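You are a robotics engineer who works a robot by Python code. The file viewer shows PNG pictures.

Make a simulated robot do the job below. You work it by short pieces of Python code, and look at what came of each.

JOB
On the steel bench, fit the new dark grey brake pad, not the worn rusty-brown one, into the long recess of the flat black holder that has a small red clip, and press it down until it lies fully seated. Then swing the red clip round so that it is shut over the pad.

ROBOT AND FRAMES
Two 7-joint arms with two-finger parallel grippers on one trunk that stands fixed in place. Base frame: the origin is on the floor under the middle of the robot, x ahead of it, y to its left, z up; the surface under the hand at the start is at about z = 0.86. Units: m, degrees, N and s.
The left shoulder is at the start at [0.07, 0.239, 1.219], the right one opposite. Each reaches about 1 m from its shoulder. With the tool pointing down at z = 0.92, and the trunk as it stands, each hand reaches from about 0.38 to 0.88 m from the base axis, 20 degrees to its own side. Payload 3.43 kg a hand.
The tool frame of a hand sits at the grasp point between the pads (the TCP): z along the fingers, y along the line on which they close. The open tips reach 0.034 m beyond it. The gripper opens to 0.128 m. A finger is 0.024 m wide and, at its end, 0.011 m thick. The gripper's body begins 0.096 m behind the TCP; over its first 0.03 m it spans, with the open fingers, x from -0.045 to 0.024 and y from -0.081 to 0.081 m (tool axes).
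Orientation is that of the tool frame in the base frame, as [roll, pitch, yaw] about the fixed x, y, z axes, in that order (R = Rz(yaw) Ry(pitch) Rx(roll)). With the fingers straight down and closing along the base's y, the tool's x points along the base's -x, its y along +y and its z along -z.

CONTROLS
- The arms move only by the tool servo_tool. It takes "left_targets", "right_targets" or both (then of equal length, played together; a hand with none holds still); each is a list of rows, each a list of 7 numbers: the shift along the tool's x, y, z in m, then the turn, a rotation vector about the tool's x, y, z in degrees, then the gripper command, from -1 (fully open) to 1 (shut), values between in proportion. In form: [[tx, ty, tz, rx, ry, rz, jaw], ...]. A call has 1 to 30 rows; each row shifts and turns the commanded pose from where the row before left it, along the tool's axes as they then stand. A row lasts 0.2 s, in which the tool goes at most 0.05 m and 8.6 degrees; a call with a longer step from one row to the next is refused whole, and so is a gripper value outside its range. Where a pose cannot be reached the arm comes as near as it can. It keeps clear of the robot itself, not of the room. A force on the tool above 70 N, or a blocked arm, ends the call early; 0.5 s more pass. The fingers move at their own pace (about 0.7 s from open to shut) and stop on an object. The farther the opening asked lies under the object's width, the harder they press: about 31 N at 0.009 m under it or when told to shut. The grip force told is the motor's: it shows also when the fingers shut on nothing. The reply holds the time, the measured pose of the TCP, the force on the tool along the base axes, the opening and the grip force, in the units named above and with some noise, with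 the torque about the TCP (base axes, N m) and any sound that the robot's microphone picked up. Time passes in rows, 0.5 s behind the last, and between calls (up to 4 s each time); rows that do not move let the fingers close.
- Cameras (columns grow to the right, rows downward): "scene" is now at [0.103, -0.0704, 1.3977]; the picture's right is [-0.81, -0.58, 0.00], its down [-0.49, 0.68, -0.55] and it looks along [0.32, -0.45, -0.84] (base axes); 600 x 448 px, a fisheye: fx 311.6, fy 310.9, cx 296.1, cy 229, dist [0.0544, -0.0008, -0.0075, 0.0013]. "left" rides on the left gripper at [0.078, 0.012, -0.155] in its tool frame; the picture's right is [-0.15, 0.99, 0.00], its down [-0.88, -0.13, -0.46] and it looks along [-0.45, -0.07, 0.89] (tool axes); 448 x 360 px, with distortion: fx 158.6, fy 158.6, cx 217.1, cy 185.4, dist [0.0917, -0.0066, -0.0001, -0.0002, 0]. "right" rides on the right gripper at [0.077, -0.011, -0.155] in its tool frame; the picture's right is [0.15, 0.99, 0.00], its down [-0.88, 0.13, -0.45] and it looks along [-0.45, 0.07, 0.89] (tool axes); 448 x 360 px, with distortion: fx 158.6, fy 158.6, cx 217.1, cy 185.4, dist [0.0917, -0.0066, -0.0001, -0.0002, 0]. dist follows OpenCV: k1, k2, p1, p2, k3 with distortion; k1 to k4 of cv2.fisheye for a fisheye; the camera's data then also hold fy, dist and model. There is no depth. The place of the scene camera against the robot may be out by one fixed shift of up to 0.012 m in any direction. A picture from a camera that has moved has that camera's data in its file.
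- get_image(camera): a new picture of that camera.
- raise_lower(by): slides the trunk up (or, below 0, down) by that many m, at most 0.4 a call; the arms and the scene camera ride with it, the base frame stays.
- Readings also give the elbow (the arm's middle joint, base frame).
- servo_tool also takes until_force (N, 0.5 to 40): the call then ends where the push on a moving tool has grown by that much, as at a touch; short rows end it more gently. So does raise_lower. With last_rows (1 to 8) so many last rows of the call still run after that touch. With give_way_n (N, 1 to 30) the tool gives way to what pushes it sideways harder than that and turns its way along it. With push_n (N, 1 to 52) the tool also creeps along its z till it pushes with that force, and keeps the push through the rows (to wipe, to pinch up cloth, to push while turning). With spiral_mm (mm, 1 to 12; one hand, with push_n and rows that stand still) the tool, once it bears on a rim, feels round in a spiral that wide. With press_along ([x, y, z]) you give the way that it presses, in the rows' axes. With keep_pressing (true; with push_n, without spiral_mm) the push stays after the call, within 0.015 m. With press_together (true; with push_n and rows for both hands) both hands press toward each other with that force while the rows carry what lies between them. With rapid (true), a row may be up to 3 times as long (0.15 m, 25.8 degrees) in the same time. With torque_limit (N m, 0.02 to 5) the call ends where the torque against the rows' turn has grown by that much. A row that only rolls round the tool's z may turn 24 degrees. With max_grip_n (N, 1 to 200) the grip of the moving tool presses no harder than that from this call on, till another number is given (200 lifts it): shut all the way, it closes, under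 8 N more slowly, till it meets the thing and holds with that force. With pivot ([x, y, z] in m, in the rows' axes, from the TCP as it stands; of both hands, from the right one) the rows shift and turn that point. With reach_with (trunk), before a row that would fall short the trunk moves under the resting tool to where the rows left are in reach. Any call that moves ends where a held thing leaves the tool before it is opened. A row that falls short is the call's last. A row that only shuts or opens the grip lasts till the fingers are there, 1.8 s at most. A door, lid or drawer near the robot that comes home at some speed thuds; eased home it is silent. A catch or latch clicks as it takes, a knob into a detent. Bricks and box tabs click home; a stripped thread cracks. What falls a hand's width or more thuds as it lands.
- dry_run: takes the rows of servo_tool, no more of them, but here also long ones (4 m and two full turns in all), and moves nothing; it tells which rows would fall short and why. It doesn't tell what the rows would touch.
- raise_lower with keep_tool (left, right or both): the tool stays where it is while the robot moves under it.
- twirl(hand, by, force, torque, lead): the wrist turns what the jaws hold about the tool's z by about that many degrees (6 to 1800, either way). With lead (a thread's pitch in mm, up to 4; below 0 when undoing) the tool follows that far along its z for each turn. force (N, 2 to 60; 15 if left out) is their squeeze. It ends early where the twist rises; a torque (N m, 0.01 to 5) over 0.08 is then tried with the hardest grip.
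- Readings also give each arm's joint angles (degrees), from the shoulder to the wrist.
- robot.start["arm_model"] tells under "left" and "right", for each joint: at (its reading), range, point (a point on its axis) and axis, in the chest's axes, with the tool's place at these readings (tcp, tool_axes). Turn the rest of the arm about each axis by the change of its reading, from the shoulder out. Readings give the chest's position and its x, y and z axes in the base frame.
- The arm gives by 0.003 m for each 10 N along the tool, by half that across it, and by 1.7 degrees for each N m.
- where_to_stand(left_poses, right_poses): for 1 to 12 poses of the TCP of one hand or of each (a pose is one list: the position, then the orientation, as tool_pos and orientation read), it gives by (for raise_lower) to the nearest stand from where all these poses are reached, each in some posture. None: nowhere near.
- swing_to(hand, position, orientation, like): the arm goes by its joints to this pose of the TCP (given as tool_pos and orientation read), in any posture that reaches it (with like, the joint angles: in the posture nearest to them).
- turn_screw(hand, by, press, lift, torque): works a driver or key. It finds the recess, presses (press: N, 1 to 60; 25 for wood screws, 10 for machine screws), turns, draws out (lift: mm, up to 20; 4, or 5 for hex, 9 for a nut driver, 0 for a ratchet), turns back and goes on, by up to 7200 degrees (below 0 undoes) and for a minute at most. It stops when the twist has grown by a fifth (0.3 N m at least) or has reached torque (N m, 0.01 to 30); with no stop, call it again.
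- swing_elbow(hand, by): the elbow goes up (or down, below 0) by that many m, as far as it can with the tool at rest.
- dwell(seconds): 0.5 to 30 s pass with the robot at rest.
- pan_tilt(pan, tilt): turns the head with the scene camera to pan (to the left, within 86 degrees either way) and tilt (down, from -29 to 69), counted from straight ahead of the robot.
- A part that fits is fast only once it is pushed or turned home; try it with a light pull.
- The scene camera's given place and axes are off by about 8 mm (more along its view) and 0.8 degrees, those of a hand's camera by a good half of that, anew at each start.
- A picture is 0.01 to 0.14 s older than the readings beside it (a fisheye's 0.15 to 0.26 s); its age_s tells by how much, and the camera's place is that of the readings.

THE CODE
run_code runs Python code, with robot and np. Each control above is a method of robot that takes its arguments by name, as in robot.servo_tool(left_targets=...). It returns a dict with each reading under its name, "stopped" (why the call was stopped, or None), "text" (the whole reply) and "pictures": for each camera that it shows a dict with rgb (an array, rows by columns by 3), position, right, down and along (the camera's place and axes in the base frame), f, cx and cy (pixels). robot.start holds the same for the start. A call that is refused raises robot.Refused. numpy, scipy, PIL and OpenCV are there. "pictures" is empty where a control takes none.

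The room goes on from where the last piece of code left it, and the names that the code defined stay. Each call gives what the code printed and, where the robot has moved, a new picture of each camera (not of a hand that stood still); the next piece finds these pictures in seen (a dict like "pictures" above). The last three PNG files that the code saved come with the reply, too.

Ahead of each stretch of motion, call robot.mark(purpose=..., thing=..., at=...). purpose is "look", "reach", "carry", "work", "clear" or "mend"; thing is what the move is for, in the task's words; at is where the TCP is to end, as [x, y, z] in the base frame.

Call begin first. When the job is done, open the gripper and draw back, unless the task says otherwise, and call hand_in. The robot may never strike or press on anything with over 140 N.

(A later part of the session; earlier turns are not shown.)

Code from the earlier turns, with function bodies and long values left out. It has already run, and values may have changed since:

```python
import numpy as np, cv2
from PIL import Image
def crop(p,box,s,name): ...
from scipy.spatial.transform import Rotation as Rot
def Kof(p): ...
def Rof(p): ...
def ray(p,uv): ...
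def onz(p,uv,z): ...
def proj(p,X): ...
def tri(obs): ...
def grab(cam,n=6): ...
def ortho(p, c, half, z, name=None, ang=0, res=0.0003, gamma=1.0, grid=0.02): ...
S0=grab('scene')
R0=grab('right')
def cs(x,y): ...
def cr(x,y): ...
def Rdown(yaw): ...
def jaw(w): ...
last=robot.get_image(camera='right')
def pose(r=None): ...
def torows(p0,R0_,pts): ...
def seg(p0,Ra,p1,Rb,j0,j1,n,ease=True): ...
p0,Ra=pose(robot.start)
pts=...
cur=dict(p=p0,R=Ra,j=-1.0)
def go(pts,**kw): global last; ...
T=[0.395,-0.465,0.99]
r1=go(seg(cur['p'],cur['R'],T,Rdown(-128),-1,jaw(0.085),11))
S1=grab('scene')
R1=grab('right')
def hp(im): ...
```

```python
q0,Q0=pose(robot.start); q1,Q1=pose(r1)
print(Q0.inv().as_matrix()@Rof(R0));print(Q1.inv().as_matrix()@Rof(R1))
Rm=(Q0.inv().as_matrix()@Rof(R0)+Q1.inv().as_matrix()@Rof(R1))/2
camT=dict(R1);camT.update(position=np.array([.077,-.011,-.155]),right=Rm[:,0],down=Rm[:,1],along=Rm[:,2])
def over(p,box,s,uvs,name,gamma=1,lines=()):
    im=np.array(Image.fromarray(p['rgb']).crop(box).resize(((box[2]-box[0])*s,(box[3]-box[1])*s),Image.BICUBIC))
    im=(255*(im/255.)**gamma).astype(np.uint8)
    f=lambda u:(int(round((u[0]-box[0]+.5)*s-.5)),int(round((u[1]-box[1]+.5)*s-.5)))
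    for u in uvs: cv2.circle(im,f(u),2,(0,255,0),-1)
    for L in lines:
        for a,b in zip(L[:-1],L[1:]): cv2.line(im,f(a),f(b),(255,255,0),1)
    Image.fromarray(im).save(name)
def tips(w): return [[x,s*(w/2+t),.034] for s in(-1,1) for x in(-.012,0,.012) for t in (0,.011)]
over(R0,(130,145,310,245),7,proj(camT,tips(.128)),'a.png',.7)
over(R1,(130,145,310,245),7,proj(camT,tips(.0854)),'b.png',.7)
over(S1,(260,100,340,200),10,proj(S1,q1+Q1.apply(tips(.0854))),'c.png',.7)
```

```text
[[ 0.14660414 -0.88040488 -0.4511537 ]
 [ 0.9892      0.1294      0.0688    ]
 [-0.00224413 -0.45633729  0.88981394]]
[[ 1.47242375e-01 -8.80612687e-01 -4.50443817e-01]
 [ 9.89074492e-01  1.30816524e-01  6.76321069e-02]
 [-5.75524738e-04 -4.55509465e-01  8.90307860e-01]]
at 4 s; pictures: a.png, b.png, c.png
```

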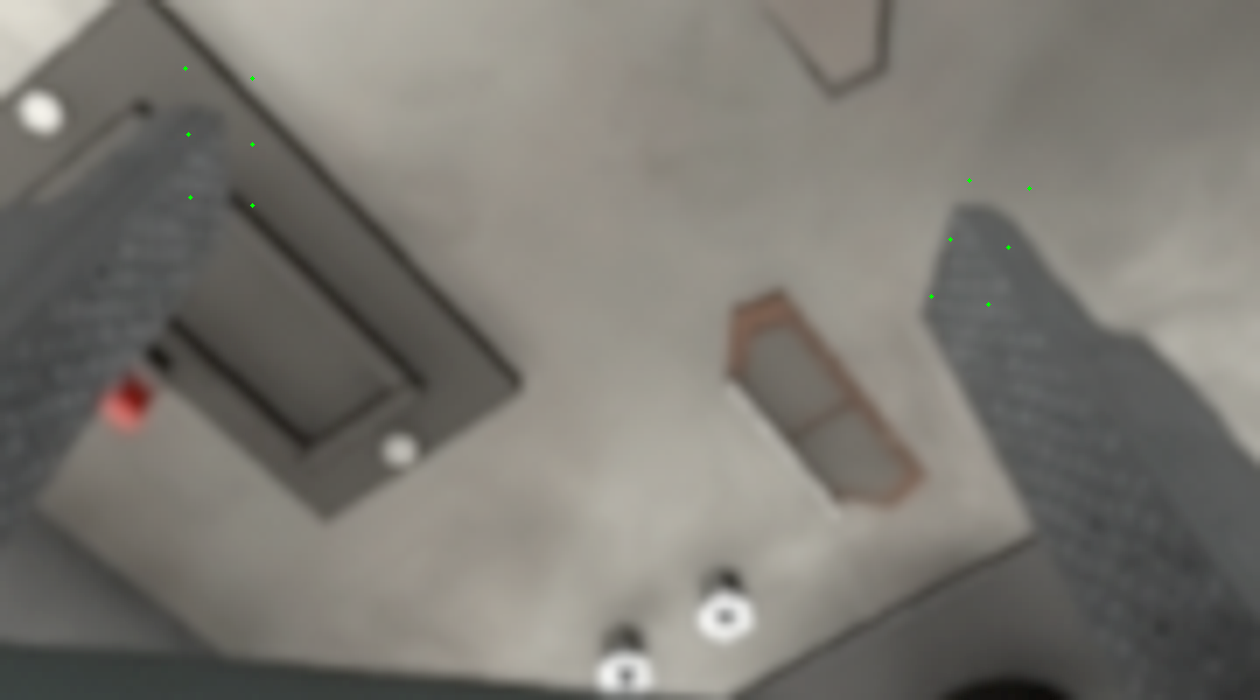

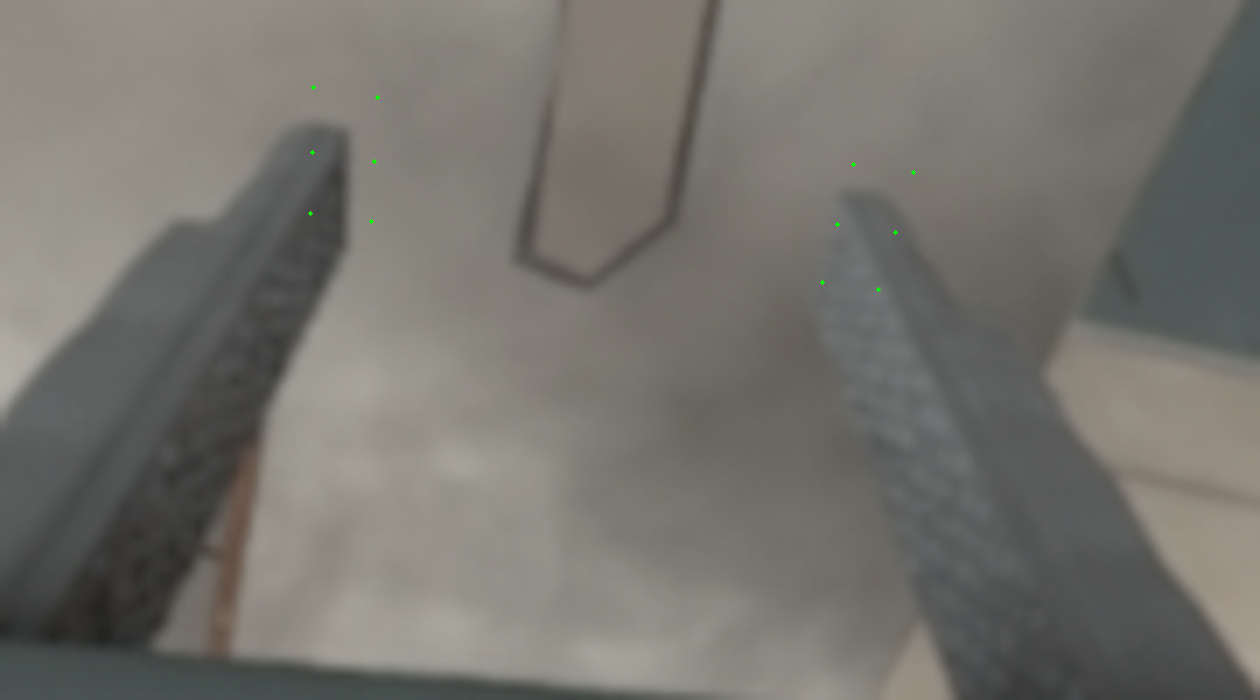

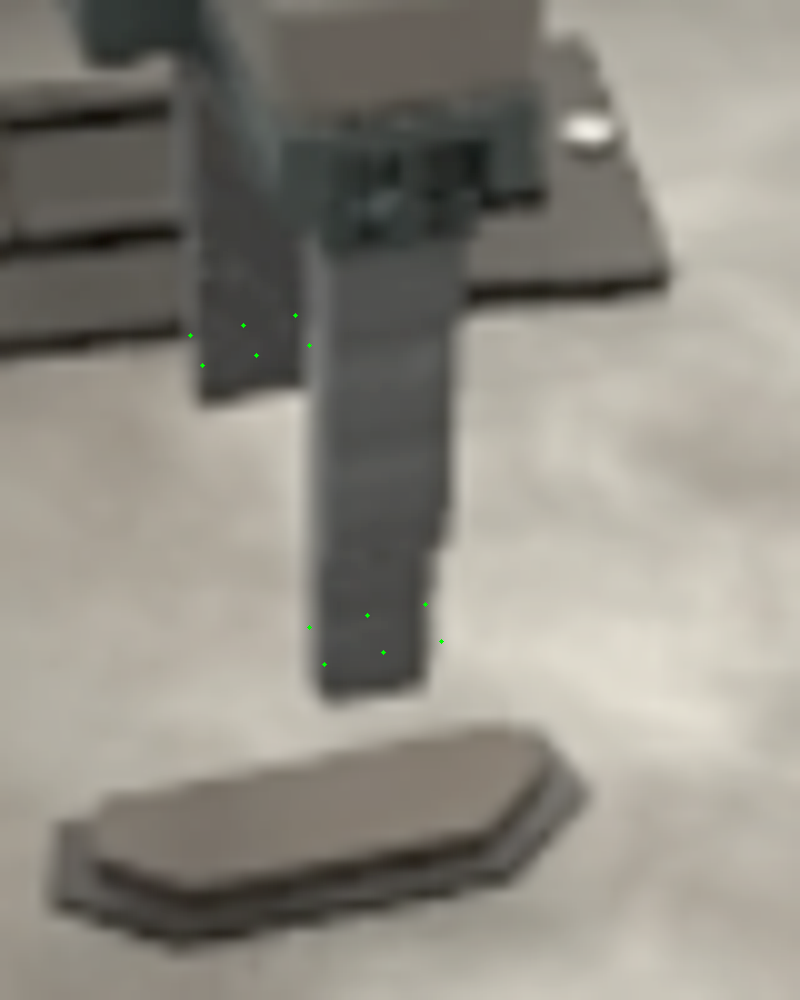

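```python
from scipy.optimize import least_squares
Rm=Rot.from_matrix(Rm).as_matrix(); tm=np.array([.077,-.011,-.155])
camT.update(right=Rm[:,0],down=Rm[:,1],along=Rm[:,2])
def toolof(p):
    Q=Rot.from_matrix(Rof(p)@Rm.T); return p['position']-Q.apply(tm),Q
def adj(p,x):
    R=Rof(p);o=dict(p);o['position']=p['position']+R@x[:3];R=R@Rot.from_rotvec(x[3:6]).as_matrix()
    o.update(right=R[:,0],down=R[:,1],along=R[:,2]);return o
def o2p(p,c,ang,z,ab):
    a=np.radians(ang);u=np.array([np.cos(a),np.sin(a)]);v=np.array([-u[1],u[0]])
    return proj(p,[*(np.array(c)+u*ab[0]/1e3+v*ab[1]/1e3),z])[0]
def c2p(o,s,xy): return np.array([o[0]+(xy[0]+.5)/s-.5,o[1]+(xy[1]+.5)/s-.5])
V={'R0':R0,'R1':R1,'S0':S0,'S1':S1}
obs=[]
for v,L in (('R0',[(-60.5,19),(61,18.5),(67,-3.5),(40,-25.5),(-41.5,-25),(-66,-3)]),('R1',[(-68,19),(54,18),(59.5,-4),(33.5,-26),(-48.5,-25.5),(-74,-3.5)])):
    for i,ab in enumerate(L): obs.append((v,'p%d'%i,o2p(V[v],(.395,-.465),-128,.86,ab)))
for i,xy in ((0,(58,822)),(5,(48,890)),(2,(588,788)),(3,(510,868)),(4,(175,930))): obs.append(('S1','p%d'%i,c2p((260,100),10,xy)))
for v,D in (('R0',dict(bL=(-101,4),bR=(98.5,-6.5),BL=(-107,60),BR=(114.5,47.5),FR=(106,-70),FL=(-114,-57))),('R1',dict(bL=(-111.5,7.5),BL=(-117.5,62.5),FL=(-123.5,-57.5),FR=(99.5,-71))),('S0',dict(bL=(-97,-9),bR=(94.5,-24),BL=(-106,40),BR=(109,26),FR=(98,-91),FL=(-113.5,-75)))):
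    for k,ab in D.items(): obs.append((v,k,o2p(V[v],(.565,-.66),-131,.865,ab)))
A=.011
tipobs=[([A,.064,.034],(955,205)),([-A,.064,.034],(921,315)),([A,-.064,.034],(224,112)),([A,-.0427,.034],(350,130)),([-A,-.0427,.034],(347,245)),([A,.0427,.034],(838,188)),([-A,.0427,.034],(812,300))]
tipobs=[(a,c2p((130,145),7,b)) for a,b in tipobs]
t0,T0=toolof(R0);t1,T1=toolof(R1);print(t0,t1,T1.as_euler('xyz',degrees=True))
sobs=[('S1',t1+T1.apply([-A,-.0427,.034]),c2p((260,100),10,(200,408))),('S1',t1+T1.apply([-A,.0507,.034]),c2p((260,100),10,(325,703))),('S1',t1+T1.apply([A,.0507,.034]),c2p((260,100),10,(428,688))),
 ('S0',t0+T0.apply([-A,-.064,.034]),c2p((240,85),12,(452,160))),('S0',t0+T0.apply([A,-.064,.034]),c2p((240,85),12,(572,203)))]
def BA(verbose=True):
    names=sorted({k for _,k,_ in obs}); hv=[v for v in V if v[0]=='R']
    X0=np.array([np.mean([onz(V[v],uv,.86)[0] for v,k,uv in obs if k==n],0) for n in names])
    def cams(x):
        C={v:adj(p,x[:6] if v[0]=='R' else x[6:12]) for v,p in V.items()}
        for i,v in enumerate(hv): C[v]=adj(C[v],x[12+6*i:18+6*i])
        return C
    n0=12+6*len(hv)
    def res(x):
        C=cams(x);X=dict(zip(names,x[n0:].reshape(-1,3)))
        r=[(proj(C[v],X[k])[0]-uv)/.5 for v,k,uv in obs]
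        r+=[(proj(adj(camT,x[:6]),a)[0]-uv)/.8 for a,uv in tipobs]
        r+=[(proj(C[v],a)[0]-uv)/1. for v,a,uv in sobs]
        r+=[x[:3]/.004,x[3:6]/.007,x[6:9]/.008,x[9:12]/.012]
        for i in range(len(hv)): r+=[x[12+6*i:15+6*i]/.0005,x[15+6*i:18+6*i]/.0015]
        return np.concatenate(r)
    s=least_squares(res,np.r_[np.zeros(n0),X0.ravel()],loss='soft_l1',x_scale=.003)
    sd=np.sqrt(np.diag(np.linalg.inv(s.jac.T@s.jac)))
    X=dict(zip(names,s.x[n0:].reshape(-1,3)))
    if verbose:
        print('cost',s.cost,len(s.fun));print(np.round(s.x[:12],4));print(np.round(sd[:12],4))
        for i,n in enumerate(names): print(n,np.round(X[n],4),np.round(sd[n0+3*i:n0+3*i+3],4))
        print(np.round(s.fun[:2*(len(obs)+len(tipobs)+len(sobs))],1))
    return s.x,cams(s.x),X
np.set_printoptions(suppress=True,linewidth=160)
xb,C,X=BA()
```

```text
[ 0.40298875 -0.52419209  1.12810293] [ 0.39704455 -0.46354795  0.99034282] [ 179.84993892    0.37955017 -128.08000025]
cost 144.23653256340066 114
[ 0.0037 -0.0053  0.0019 -0.0036 -0.0024  0.0142  0.0026 -0.0095 -0.0216 -0.008  -0.0014  0.0028]
[0.0012 0.0011 0.0015 0.0051 0.005  0.0057 0.0051 0.0059 0.009  0.0095 0.0074 0.0076]
BL [ 0.673  -0.6155  0.8676] [0.0052 0.0026 0.005 ]
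BR [ 0.5158 -0.7695  0.8694] [0.0041 0.0049 0.007 ]
FL [ 0.5908 -0.5334  0.8672] [0.0033 0.0017 0.004 ]
FR [ 0.4365 -0.6879  0.8647] [0.0022 0.0031 0.0053]
bL [ 0.6222 -0.5828  0.8749] [0.0041 0.002  0.0044]
bR [ 0.4853 -0.7212  0.8728] [0.0032 0.0036 0.0059]
p0 [ 0.4447 -0.4273  0.8632] [0.0015 0.0014 0.003 ]
p1 [ 0.37   -0.5194  0.8555] [0.0024 0.0017 0.0275]
p2 [ 0.349  -0.5105  0.8612] [0.0011 0.0011 0.003 ]
p3 [ 0.3485 -0.4771  0.8634] [0.0011 0.0012 0.0028]
p4 [ 0.399  -0.4155  0.8654] [0.0013 0.0014 0.0028]
p5 [ 0.4316 -0.4091  0.8638] [0.0015 0.0015 0.0029]
[ -0.5   0.    0.1   0.1   0.1   0.3  -0.4   0.1  -0.6   0.3  -0.2   0.5   0.4   0.   -0.   -0.1   0.4  -0.6   0.3   0.    0.1   0.5   0.    0.3  -0.3  -0.1
   0.6   0.3  -0.9  -0.1  -0.2   0.    0.5   0.3   0.4   0.3  -0.1  -0.3   0.8   0.5  -0.   -0.1   0.5  -0.4   0.9  -0.   -0.1  -0.1  -0.1  -0.2  -0.3  -0.2
  -0.2  -0.1   0.3   0.3  -0.3  -0.1   0.2   0.3  -0.1  -0.   -0.4   0.2   0.    0.1  -0.7  -0.1  -0.3  -0.7   0.5   0.3   0.6   0.1   0.6  -0.1  -0.7   0.4
  -0.7  -0.4   0.1   0.7  -0.9  -0.2  -0.9  -0.8  40.  -27.8  39.  -28.4]
at 4 s; pictures: none, as the robot has not moved
```

```python
sobs[3]=('S0',t0+T0.apply([-A,.072,.034]),sobs[3][2]);sobs[4]=('S0',t0+T0.apply([A,.072,.034]),sobs[4][2])
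xb,C,X=BA()
ortho(C['R1'],(0.395,-0.465),(.09,.04),0.864,'a.png',ang=-128,res=.00015,grid=.01,gamma=.7)
ortho(C['S1'],(0.395,-0.465),(.09,.05),0.864,'b.png',ang=-128,res=.00015,grid=.01,gamma=.7)
ortho(C['R1'],(0.554,-0.652),(0.12,0.07),0.876,'c.png',ang=-135,res=.0002,grid=.01,gamma=.6)
```

```text
cost 10.38530544009566 114
[ 0.0031 -0.0052  0.0031 -0.0032  0.0006  0.0132  0.0019 -0.0102 -0.0122 -0.0066 -0.0008 -0.0002]
[0.0011 0.0011 0.0013 0.0049 0.0047 0.0054 0.0039 0.0046 0.0059 0.0073 0.0058 0.0064]
BL [ 0.6715 -0.6137  0.8675] [0.0045 0.0024 0.0045]
BR [ 0.5169 -0.7684  0.8679] [0.0039 0.0045 0.0065]
FL [ 0.5897 -0.5323  0.8674] [0.0029 0.0016 0.0036]
FR [ 0.437  -0.6866  0.8643] [0.0022 0.0029 0.0051]
bL [ 0.6211 -0.5814  0.8748] [0.0035 0.0019 0.0039]
bR [ 0.4862 -0.7201  0.8716] [0.0031 0.0034 0.0055]
p0 [ 0.4442 -0.4273  0.864 ] [0.0015 0.0013 0.0027]
p1 [ 0.3704 -0.5188  0.8547] [0.0023 0.0016 0.0272]
p2 [ 0.3494 -0.5101  0.862 ] [0.0011 0.0011 0.0029]
p3 [ 0.3488 -0.4768  0.8643] [0.001  0.0011 0.0027]
p4 [ 0.3988 -0.4156  0.8664] [0.0012 0.0013 0.0027]
p5 [ 0.4311 -0.4092  0.8647] [0.0014 0.0014 0.0027]
[-0.6 -0.1  0.1  0.1  0.2  0.5 -0.5  0.3 -0.7  0.3 -0.3  0.4  0.4  0.  -0.  -0.1  0.3 -0.5  0.3  0.2  0.2  0.6  0.1  0.3 -0.4 -0.1  0.5  0.3 -0.3  0.   0.2
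  0.1  0.6  0.3  0.5  0.  -0.  -0.1  0.9  0.1  0.   0.1  0.6 -0.3  0.9 -0.3 -0.1 -0.2 -0.1 -0.3 -0.2 -0.3 -0.3 -0.   0.   0.1 -0.1 -0.  -0.1  0.   0.1  0.
  0.1  0.3 -0.3 -0.2 -0.3 -0.1 -0.1 -0.6  0.   0.1  0.4 -0.1  0.3 -0.2 -0.4  0.4 -0.6 -0.3  0.2  0.3 -0.7 -0.2 -0.6 -0.8  0.3 -0.6  0.1 -0.4]
at 4 s; pictures: a.png, b.png, c.png
```

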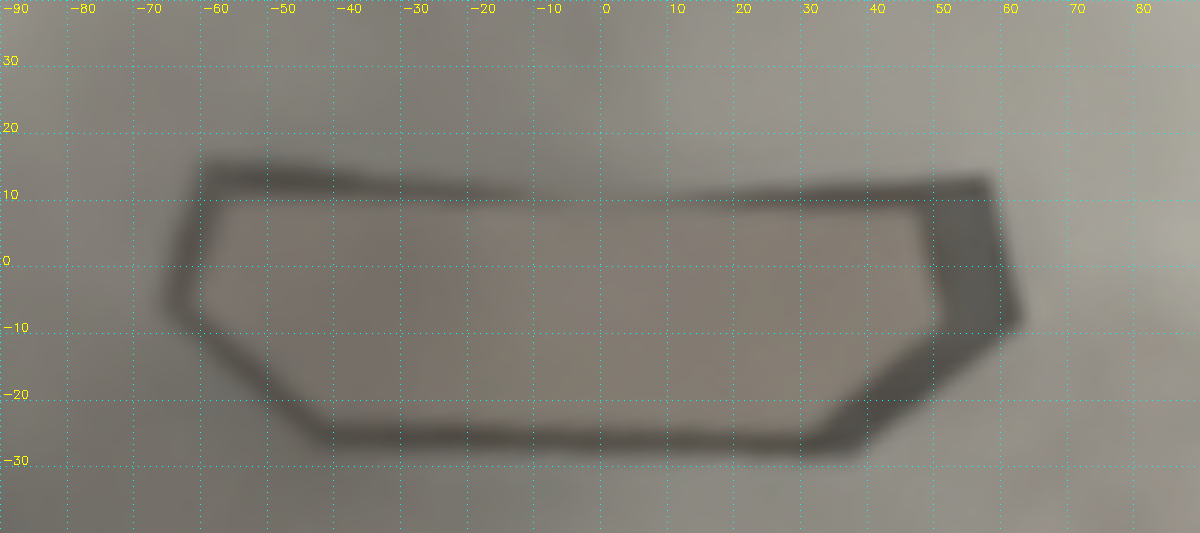

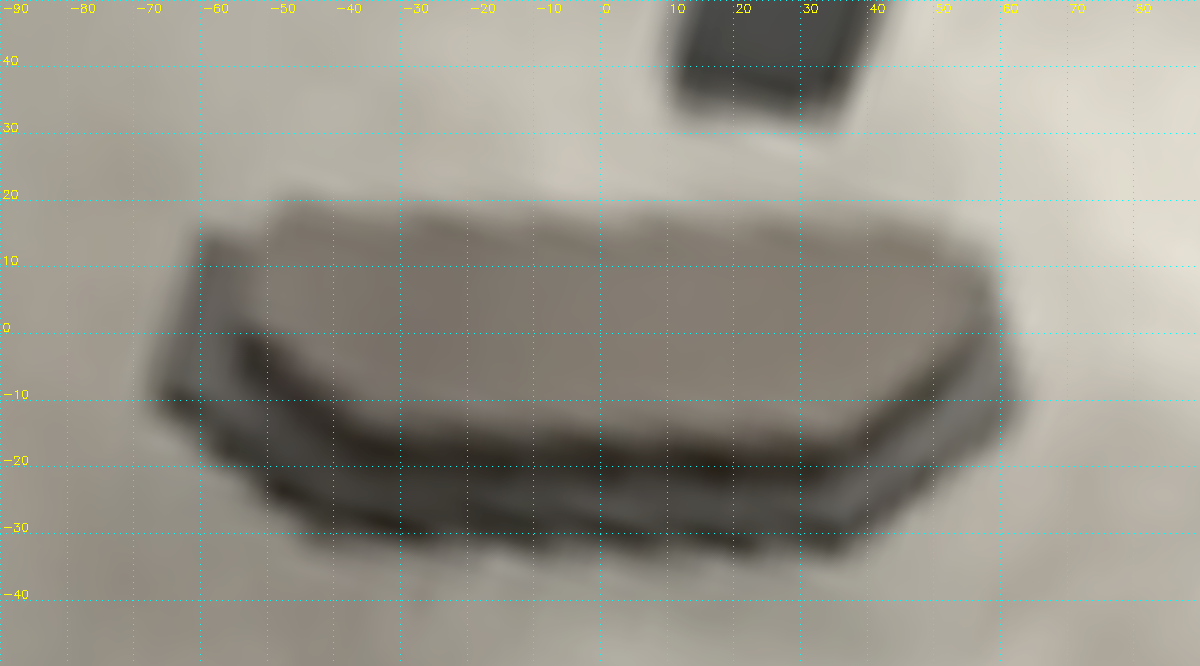

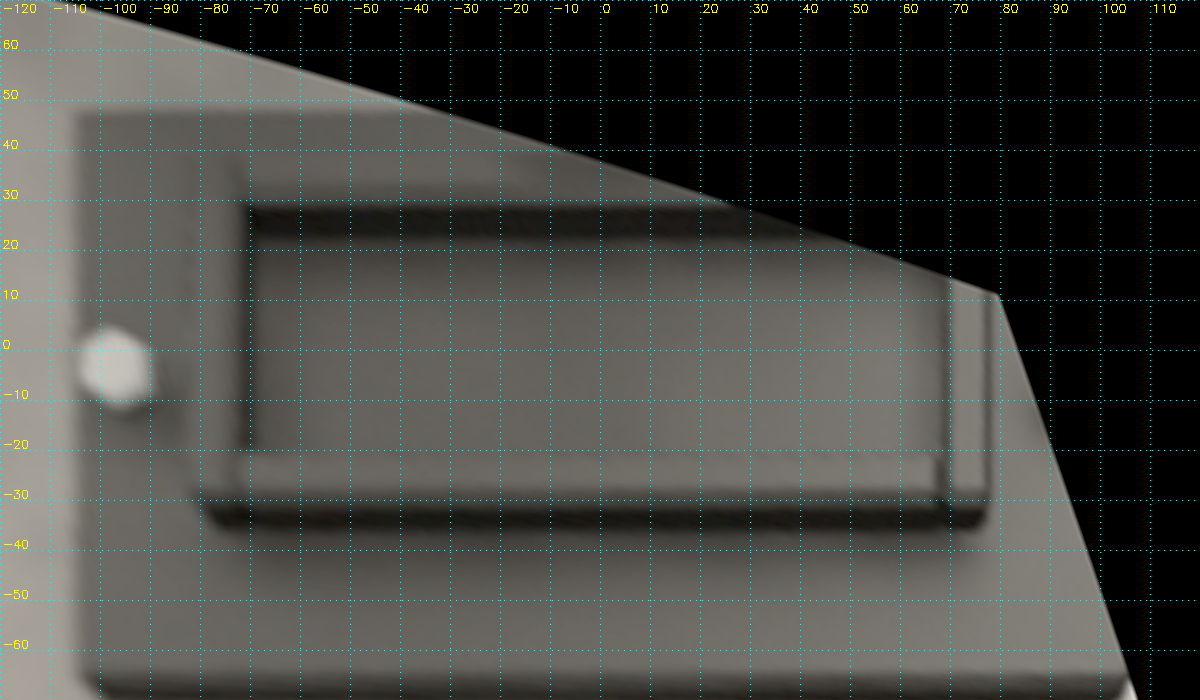

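```python
for i in range(3):
    t,Q=toolof(robot.get_image(camera='right')['pictures']['right']);print(t,Q.as_euler('xyz',degrees=True))
cur['p'],cur['R']=t,Q
T=[0.3904,-0.4595,0.922]
robot.mark(purpose='reach',thing='new dark grey brake pad',at=[0.3904,-0.4595,0.901])
r2=go(seg(cur['p'],cur['R'],T,Rdown(-129.1),cur['j'],jaw(0.066),6))
S2=grab('scene');R2=grab('right')
t2,T2=toolof(R2);print(t2,T2.as_euler('xyz',degrees=True))
ortho(adj(R2,xb[:6]),(0.395,-0.465),(.09,.05),0.864,'a.png',ang=-128,res=.00015,grid=.01,gamma=.7)
over(S2,(255,150,335,210),14,proj(adj(S2,xb[6:12]),t2+T2.apply(tips(r2['right_width']))),'b.png',.7)
over(R2,(130,90,310,245),6,proj(adj(camT,xb[:6]),tips(r2['right_width'])),'c.png',.7)
```

```text
[ 0.39704455 -0.46354795  0.99034282] [ 179.84993892    0.37955017 -128.08000025]
[ 0.39704455 -0.46354795  0.99034282] [ 179.84993892    0.37955017 -128.08000025]
[ 0.39704455 -0.46354795  0.99034282] [ 179.84993892    0.37955017 -128.08000025]
time_s: 5.2
right_tool_pos: [0.3868, -0.4603, 0.9212]
right_orientation: [-179.8, -0.1, -129.0]
right_contact_force: [0.3, 0.0, 0.1]
right_wrist_torque: [0.01, 0.04, -0.02]
right_width: 0.0679
right_grasp_force: 0.2
right_joint angles: [-25.8, 105.5, 4.2, 131.1, 85.5, -64.2, -4.6]
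right_elbow: [0.1505, -0.6522, 1.3088]
right joints allow a turn about the tool's z of: [170.0, -160.0]
trunk travel left (down, up): [-0.699, 0.241]
chest position: [0.0055, -0.0017, 1.2185]
chest axes: [[1.0, 0.0, -0.0037], [0.0, 1.0, 0.0022], [0.0037, -0.0022, 1.0]]
head pan, tilt: [-54.5, 56.6]
[ 0.3883638  -0.45973424  0.92400825] [-179.68444224   -0.17429618 -128.98978431]
at 5 s; pictures: scene, right, a.png, b.png, c.png
```

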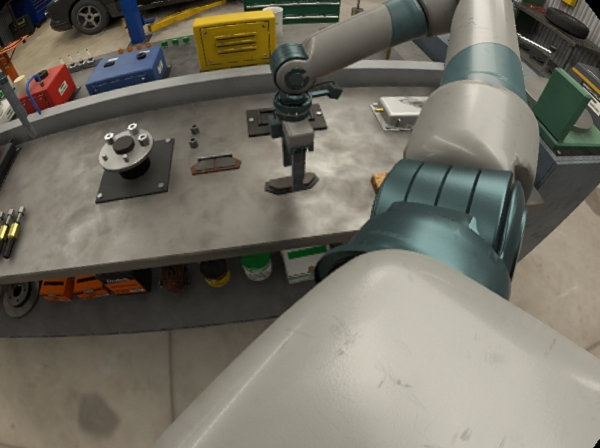

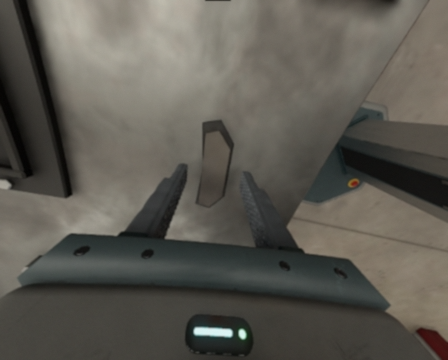

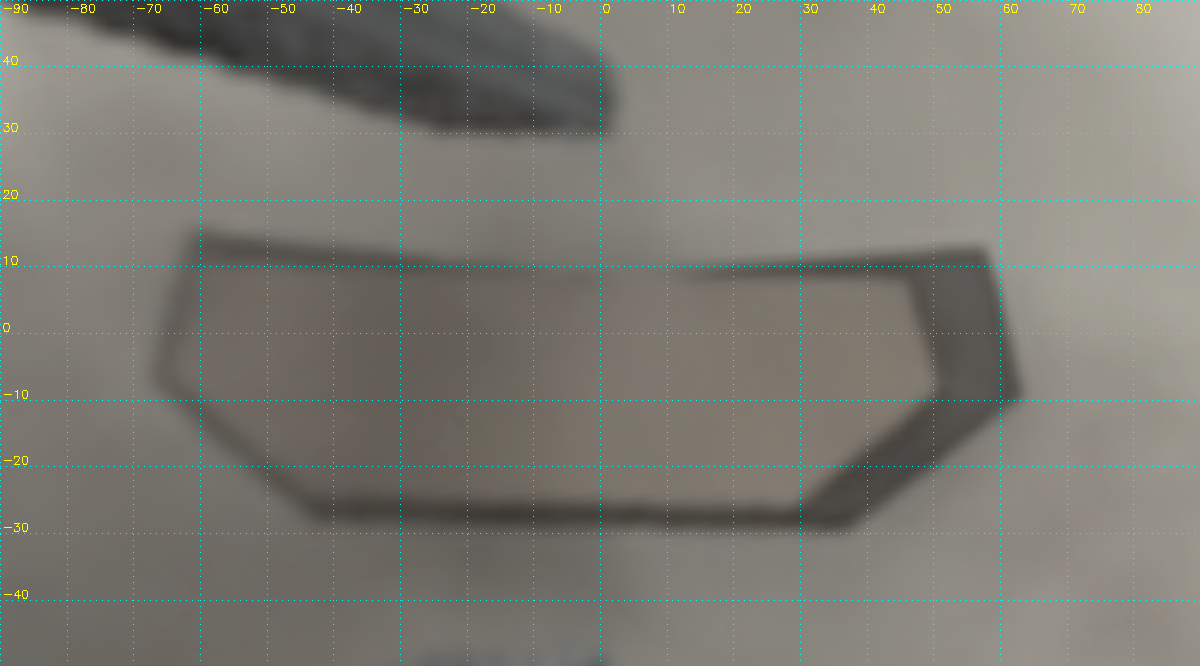

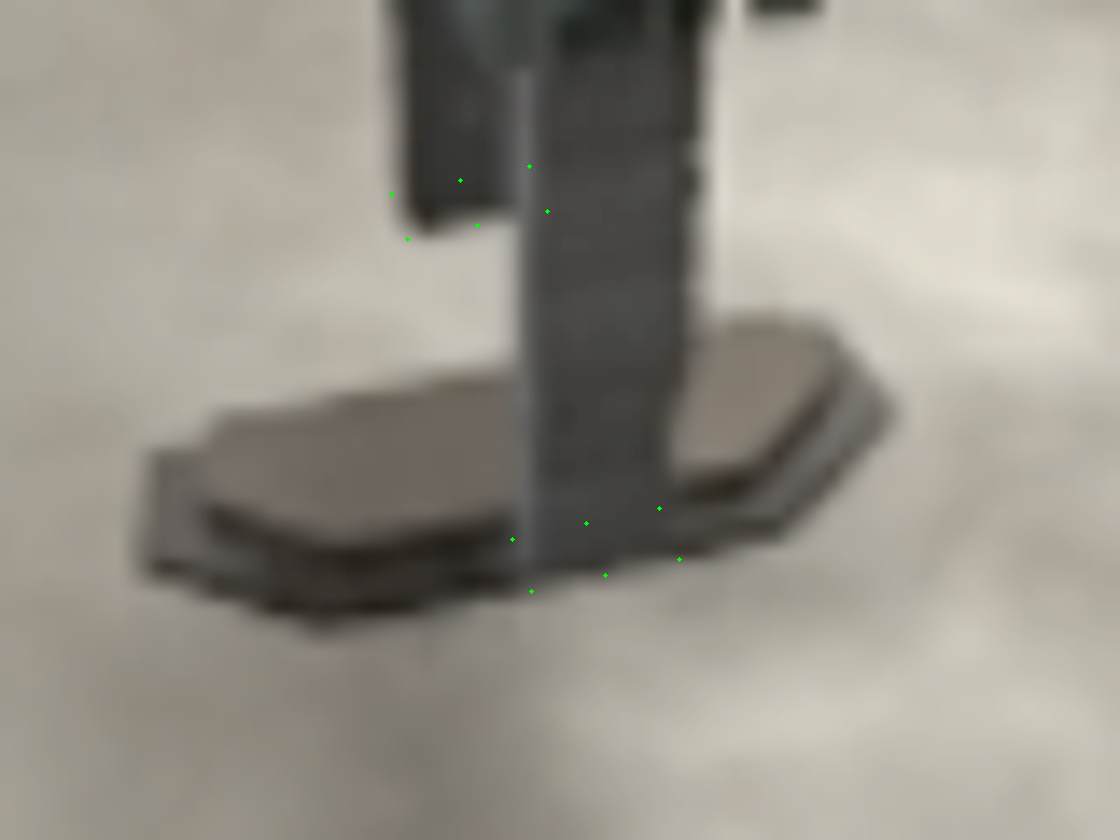

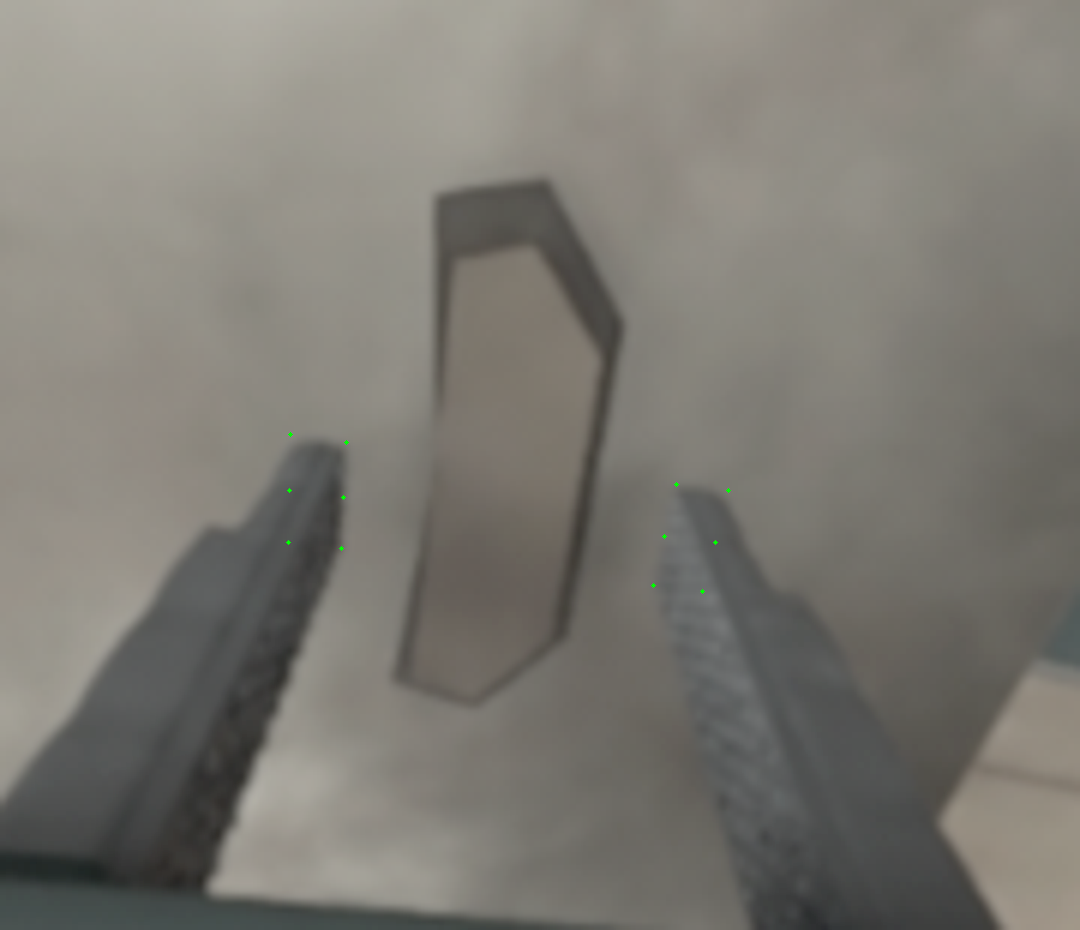

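```python
V['R2']=R2
c2=adj(R2,xb[:6])
for i,ab in enumerate([(-62,15.5),(58,13),(63.3,-9),(37.5,-29.5),(-43.5,-28),(-68,-6.5)]): obs.append(('R2','p%d'%i,o2p(c2,(.395,-.465),-128,.864,ab)))
for v,cam,z,D in (('R2',c2,.864,dict(l1=(46,7.5),l2=(50.3,-9),l3=(28.5,-26),l4=(-43,-24.8),l5=(-64.5,-6.5))),('R1',C['R1'],.864,dict(l1=(47.5,8.5),l2=(51.5,-8.5),l3=(30.5,-24.7),l4=(-41,-23.5),l5=(-61.5,-6))),('R0',R0,.86,dict(l1=(50,13),l2=(54.5,-3.5),l3=(33,-20.5),l4=(-40,-20),l5=(-59.5,-2.5))),('S1',C['S1'],.864,dict(l3=(36,-16.5),l4=(-35,-13.5),l5=(-54,2)))):
    for k,ab in D.items(): obs.append((v,k,o2p(cam,(.395,-.465),-128,z,ab)))
w=.0665
for a,b in (([A,-w/2,.034],(347,447)),([-A,-w/2,.034],(342,545)),([A,w/2,.034],(677,487)),([-A,w/2,.034],(655,582))): tipobs.append((a,c2p((130,90),6,b)))
xb,C,X=BA()
```

```text
cost 15.749666376770369 176
[ 0.0028 -0.0055  0.0037 -0.0039  0.0017  0.0144  0.002  -0.0123 -0.0118 -0.0095 -0.0017  0.001 ]
[0.001  0.001  0.0012 0.0045 0.0044 0.005  0.0038 0.0046 0.0054 0.0073 0.0056 0.006 ]
BL [ 0.6714 -0.6132  0.8668] [0.0043 0.0022 0.0044]
BR [ 0.5171 -0.7683  0.8665] [0.0038 0.0044 0.0066]
FL [ 0.5895 -0.5318  0.8671] [0.0028 0.0015 0.0035]
FR [ 0.437  -0.6861  0.8635] [0.0021 0.0028 0.0051]
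bL [ 0.6209 -0.5809  0.8742] [0.0034 0.0017 0.0038]
bR [ 0.4864 -0.7198  0.8704] [0.003  0.0033 0.0055]
l1 [ 0.3719 -0.5071  0.8689] [0.002  0.0017 0.0165]
l2 [ 0.3563 -0.5008  0.8733] [0.001  0.0019 0.0147]
l3 [ 0.3563 -0.475   0.8741] [0.0008 0.0009 0.0024]
l4 [ 0.3996 -0.4218  0.8745] [0.001  0.0011 0.0023]
l5 [ 0.4249 -0.4168  0.8744] [0.0011 0.0012 0.0023]
p0 [ 0.4444 -0.4268  0.8646] [0.0012 0.0012 0.0024]
p1 [ 0.3698 -0.5187  0.8614] [0.0018 0.0011 0.0165]
p2 [ 0.3493 -0.5095  0.8621] [0.0008 0.0008 0.0027]
p3 [ 0.3489 -0.4765  0.8641] [0.0008 0.0009 0.0025]
p4 [ 0.399  -0.4153  0.8664] [0.001  0.0012 0.0023]
p5 [ 0.4311 -0.4088  0.8651] [0.0011 0.0012 0.0023]
[-0.4  0.1 -0.   0.1  0.3  0.2 -0.5  0.1 -0.7  0.2 -0.1  0.3  0.1  0.4 -0.1 -0.3  0.4 -0.6 -0.  -0.1 -0.1  0.5 -0.   0.5 -0.5 -0.4  0.6  0.3 -0.1  0.   0.4
  0.2  0.7  0.4  0.6 -0.1 -0.  -0.1  1.  -0.   0.   0.1  0.7 -0.4  1.  -0.5 -0.2 -0.1 -0.2 -0.3 -0.3 -0.3 -0.4  0.1  0.   0.2 -0.1 -0.  -0.1  0.1  0.1  0.
  0.2  0.3 -0.2 -0.1  0.4 -0.5  0.1  0.2 -0.3  0.2  0.1  0.5  0.2  0.1 -0.  -0.1 -0.3 -0.6 -0.  -0.3 -0.1 -0.7 -0.6  0.6  0.2 -0.3  0.5  0.4  0.2  0.   0.6
  0.3  0.4  0.1  0.3 -0.1  0.2  0.4  0.2  0.5  0.   0.2 -0.6 -0.4 -0.1  0.2 -0.8 -0.2  0.5  0.5 -0.7 -0.4 -0.1 -0.1  0.2 -0.6 -0.2  0.1  0.3 -0.1  0.2 -0.1
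 -0.2  0.4 -0.4 -0.2  0.4  0.   0.4 -0.  -1.   0.1 -0.8 -0.2  0.3  0.2 -0.6 -0.1 -0.4 -0.8  0.3 -0.6  0.1 -0.4]
at 5 s; pictures: none, as the robot has not moved
```

```python
def sync():
    t,Q=toolof(robot.get_image(camera='right')['pictures']['right']);cur['p'],cur['R']=t,Q
    print('TCP',np.round(t,4),np.round(Q.as_euler('xyz',degrees=True),2));return t,Q
def go(pts,**kw):
    global last
    r=robot.servo_tool(right_targets=torows(cur['p'],cur['R'],pts),**kw); last=r
    cur['j']=pts[-1][2]
    print('\n'.join(l for l in r['text'].split('\n') if not l.startswith(('left_','chest','trunk','head','right_elbow'))),'| stopped:',r['stopped'])
    sync();return r
sync()
T=[0.3903,-0.4594,0.9005]
r3=go(seg(cur['p'],cur['R'],T,Rdown(-129.1),cur['j'],jaw(0.054),4))
S3=grab('scene');R3=grab('right');t3,T3=toolof(R3)
ortho(adj(R3,xb[:6]),(0.395,-0.465),(.09,.05),0.8645,'a.png',ang=-128,res=.00015,grid=.01,gamma=.7)
over(S3,(255,150,335,210),14,proj(adj(S3,xb[6:12]),t3+T3.apply(tips(.054))),'b.png',.7)
```

```text
TCP [ 0.3884 -0.4597  0.924 ] [-179.68   -0.17 -128.99]
time_s: 6.4
right_tool_pos: [0.3899, -0.4597, 0.8997]
right_orientation: [-179.9, -0.1, -129.0]
right_contact_force: [0.0, -0.8, 0.4]
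right_wrist_torque: [0.02, -0.01, 0.01]
right_width: 0.0558
right_grasp_force: 0.0
right_joint angles: [-32.1, 106.4, 6.3, 130.0, 83.0, -60.8, -3.4]
right joints allow a turn about the tool's z of: [170.0, -170.0] | stopped: None
TCP [ 0.39   -0.4609  0.9006] [-179.74   -0.24 -128.93]
at 6 s; pictures: scene, right, a.png, b.png
```

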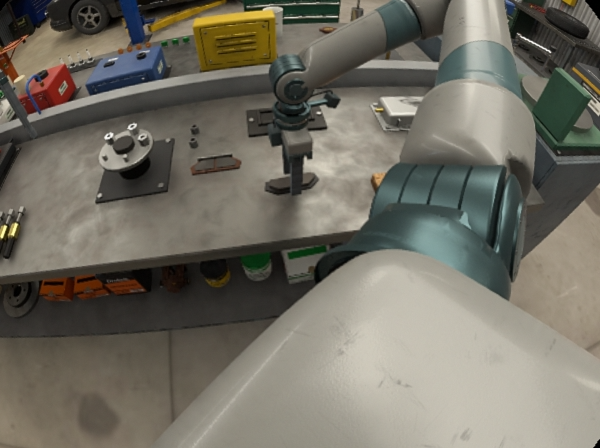

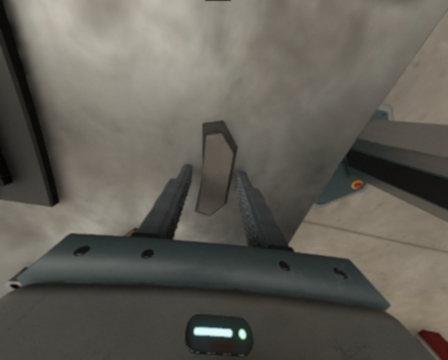

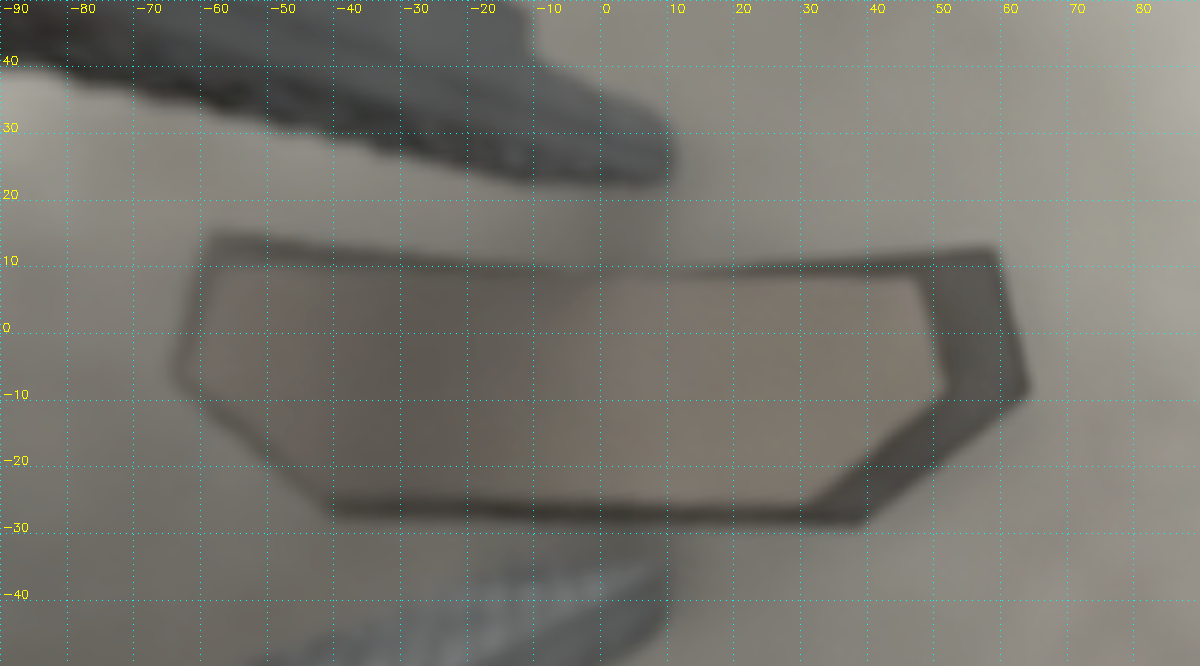

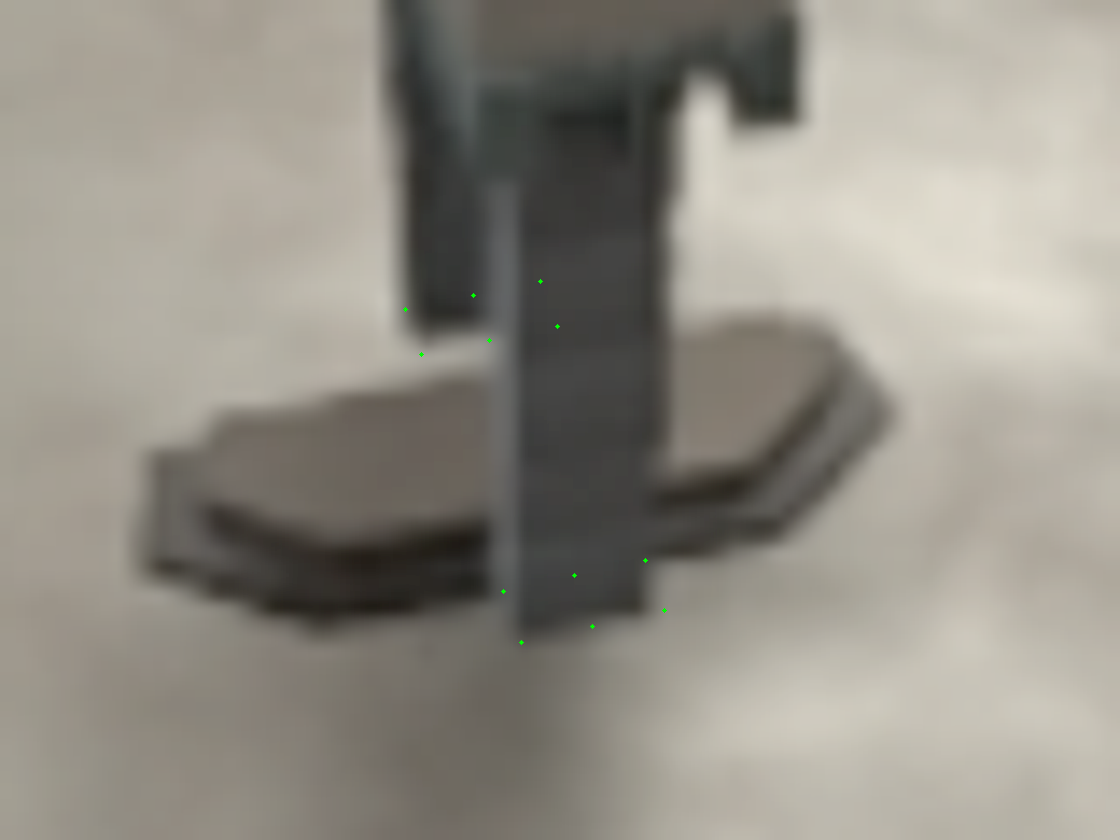

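```python
r4=go([(cur['p'],cur['R'],1.0)])
S4=grab('scene');R4=grab('right');t4,T4=toolof(R4)
ortho(adj(R4,xb[:6]),(0.395,-0.465),(.09,.05),0.8645,'a.png',ang=-128,res=.00015,grid=.01,gamma=.7)
over(S4,(255,150,335,210),14,proj(adj(S4,xb[6:12]),t4+T4.apply(tips(r4['right_width']))),'b.png',.7)
```

```text
time_s: 7.2
right_tool_pos: [0.3896, -0.4596, 0.8994]
right_orientation: [180.0, -0.1, -129.0]
right_contact_force: [-0.2, -0.4, 0.5]
right_mean force: [0.16, 0.11, 0.25]
right_wrist_torque: [-0.08, 0.06, 0.01]
right_width: 0.0323
right_grasp_force: 31.3
right_joint angles: [-32.0, 106.3, 6.2, 130.0, 83.1, -60.7, -3.6]
right joints allow a turn about the tool's z of: [170.0, -170.0] | stopped: None
TCP [ 0.3897 -0.4608  0.9004] [-179.83   -0.2  -128.92]
at 7 s; pictures: scene, right, a.png, b.png
```

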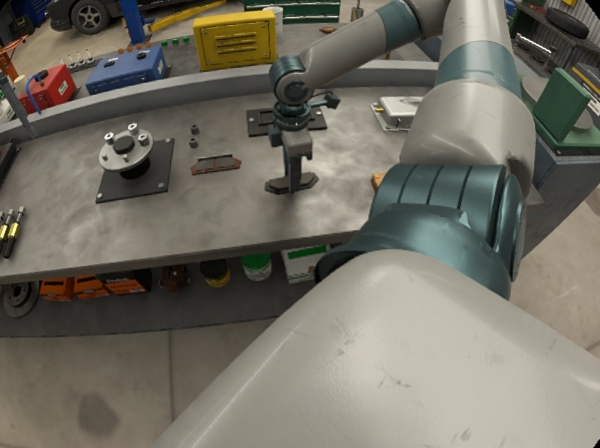

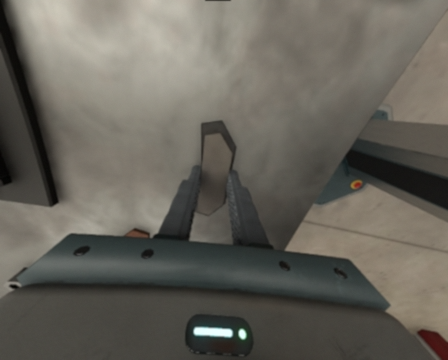

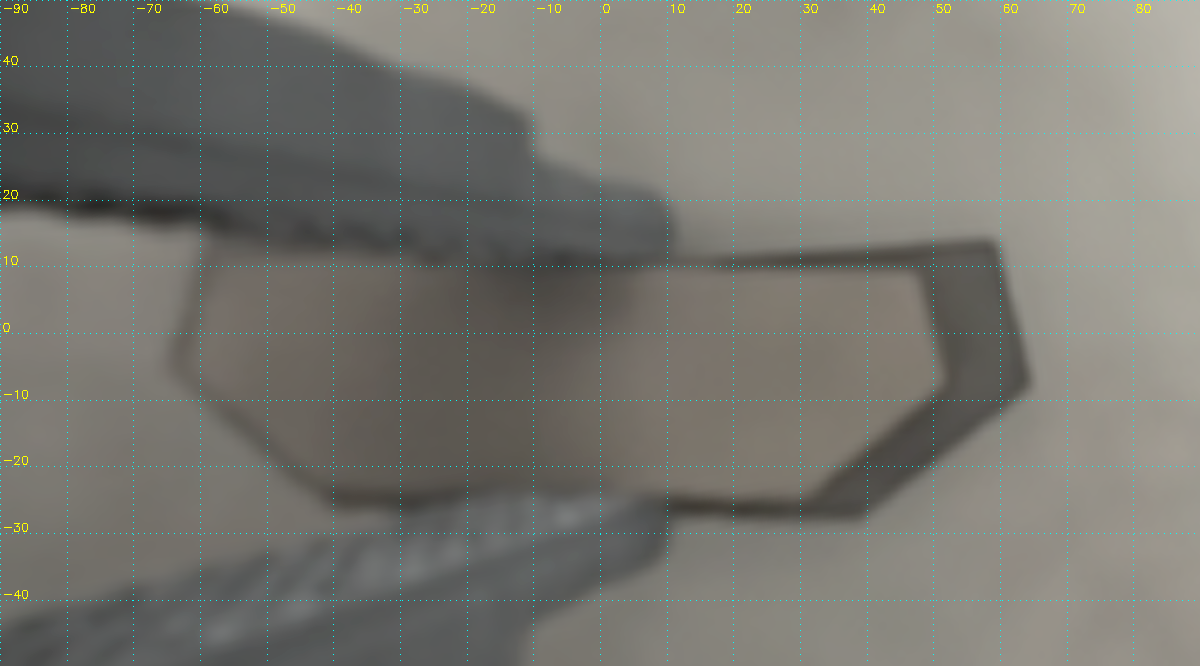

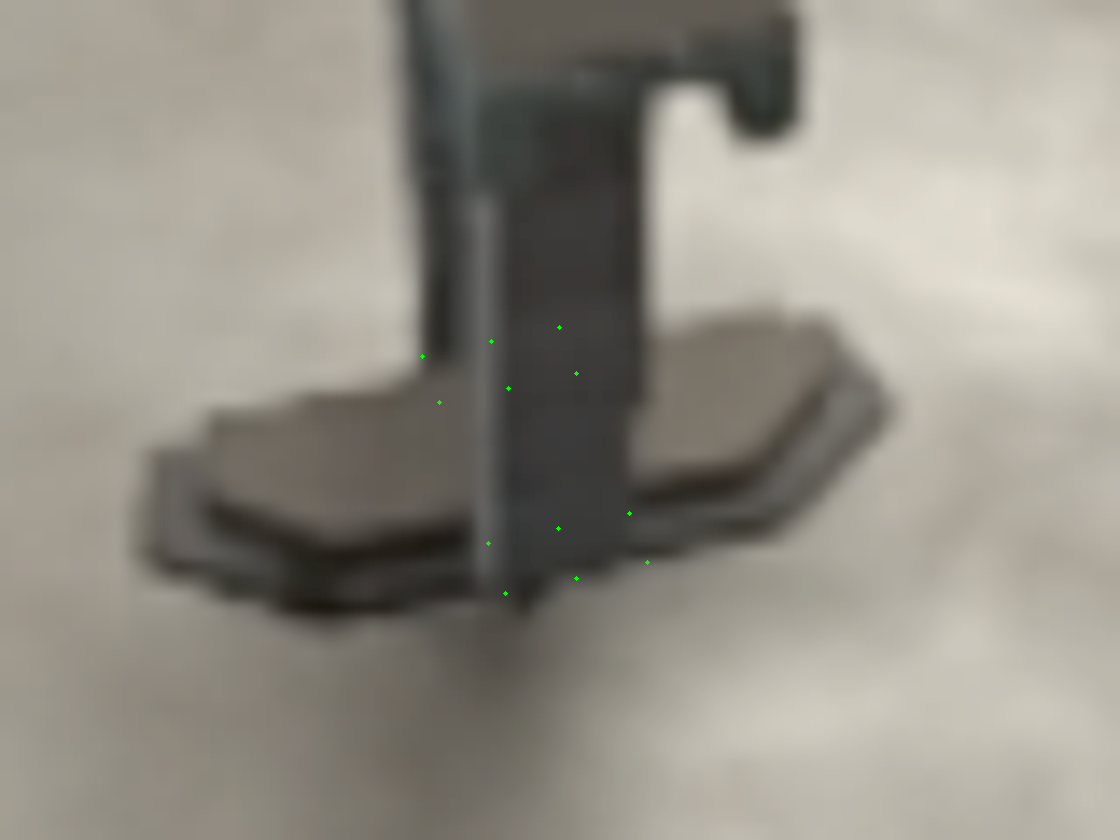

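```python
from math import comb
def bez(ctrl,Ra,Rb,j0,j1,n,rs=(0,1),js=(0,1)):
    ctrl=np.array(ctrl,float);m=len(ctrl)-1;u=np.linspace(0,1,400)
    B=sum(comb(m,k)*(u**k*(1-u)**(m-k))[:,None]*ctrl[k] for k in range(m+1))
    L=np.r_[0,np.cumsum(np.linalg.norm(np.diff(B,axis=0),axis=1))];L/=L[-1]
    rv=(Ra.inv()*Rb).as_rotvec();out=[]
    for i in range(1,n+1):
        s=.5-.5*np.cos(np.pi*i/n);f=lambda ab:float(np.clip((s-ab[0])/(ab[1]-ab[0]),0,1))
        out.append((np.array([np.interp(s,L,B[:,k]) for k in range(3)]),Ra*Rot.from_rotvec(rv*f(rs)),j0+(j1-j0)*f(js)))
    return out
T=np.array([0.5535,-0.6505,0.955])
robot.mark(purpose='carry',thing='new dark grey brake pad',at=[0.5535,-0.6505,0.907])
p=cur['p']
r5=go(bez([p,p+[0,0,.07],T+[-.06,.07,.02],T],cur['R'],Rdown(-134.8),1,1,13,rs=(.08,1)))
S5=grab('scene');R5=grab('right');t5,T5=toolof(R5)
ortho(adj(R5,xb[:6]),(0.554,-0.652),(0.12,0.10),0.875,'a.png',ang=-135,res=.0002,grid=.01,gamma=.6)
over(S5,(240,75,335,145),12,[],'b.png',.7)
over(R5,(130,70,310,245),6,[],'c.png',.7)
```

```text
time_s: 10.4
right_tool_pos: [0.5529, -0.6509, 0.9533]
right_orientation: [179.7, 0.0, -135.1]
right_contact_force: [0.1, 0.3, -3.3]
right_wrist_torque: [-0.01, 0.04, 0.0]
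right_width: 0.0323
right_grasp_force: 30.9
right_joint angles: [-48.6, 116.2, 20.5, 80.1, 114.6, -64.1, -45.1]
right joints allow a turn about the tool's z of: [240.0, -130.0] | stopped: None
TCP [ 0.5535 -0.6513  0.9524] [ 179.75    0.01 -135.07]
at 10 s; pictures: scene, right, a.png, b.png, c.png
```

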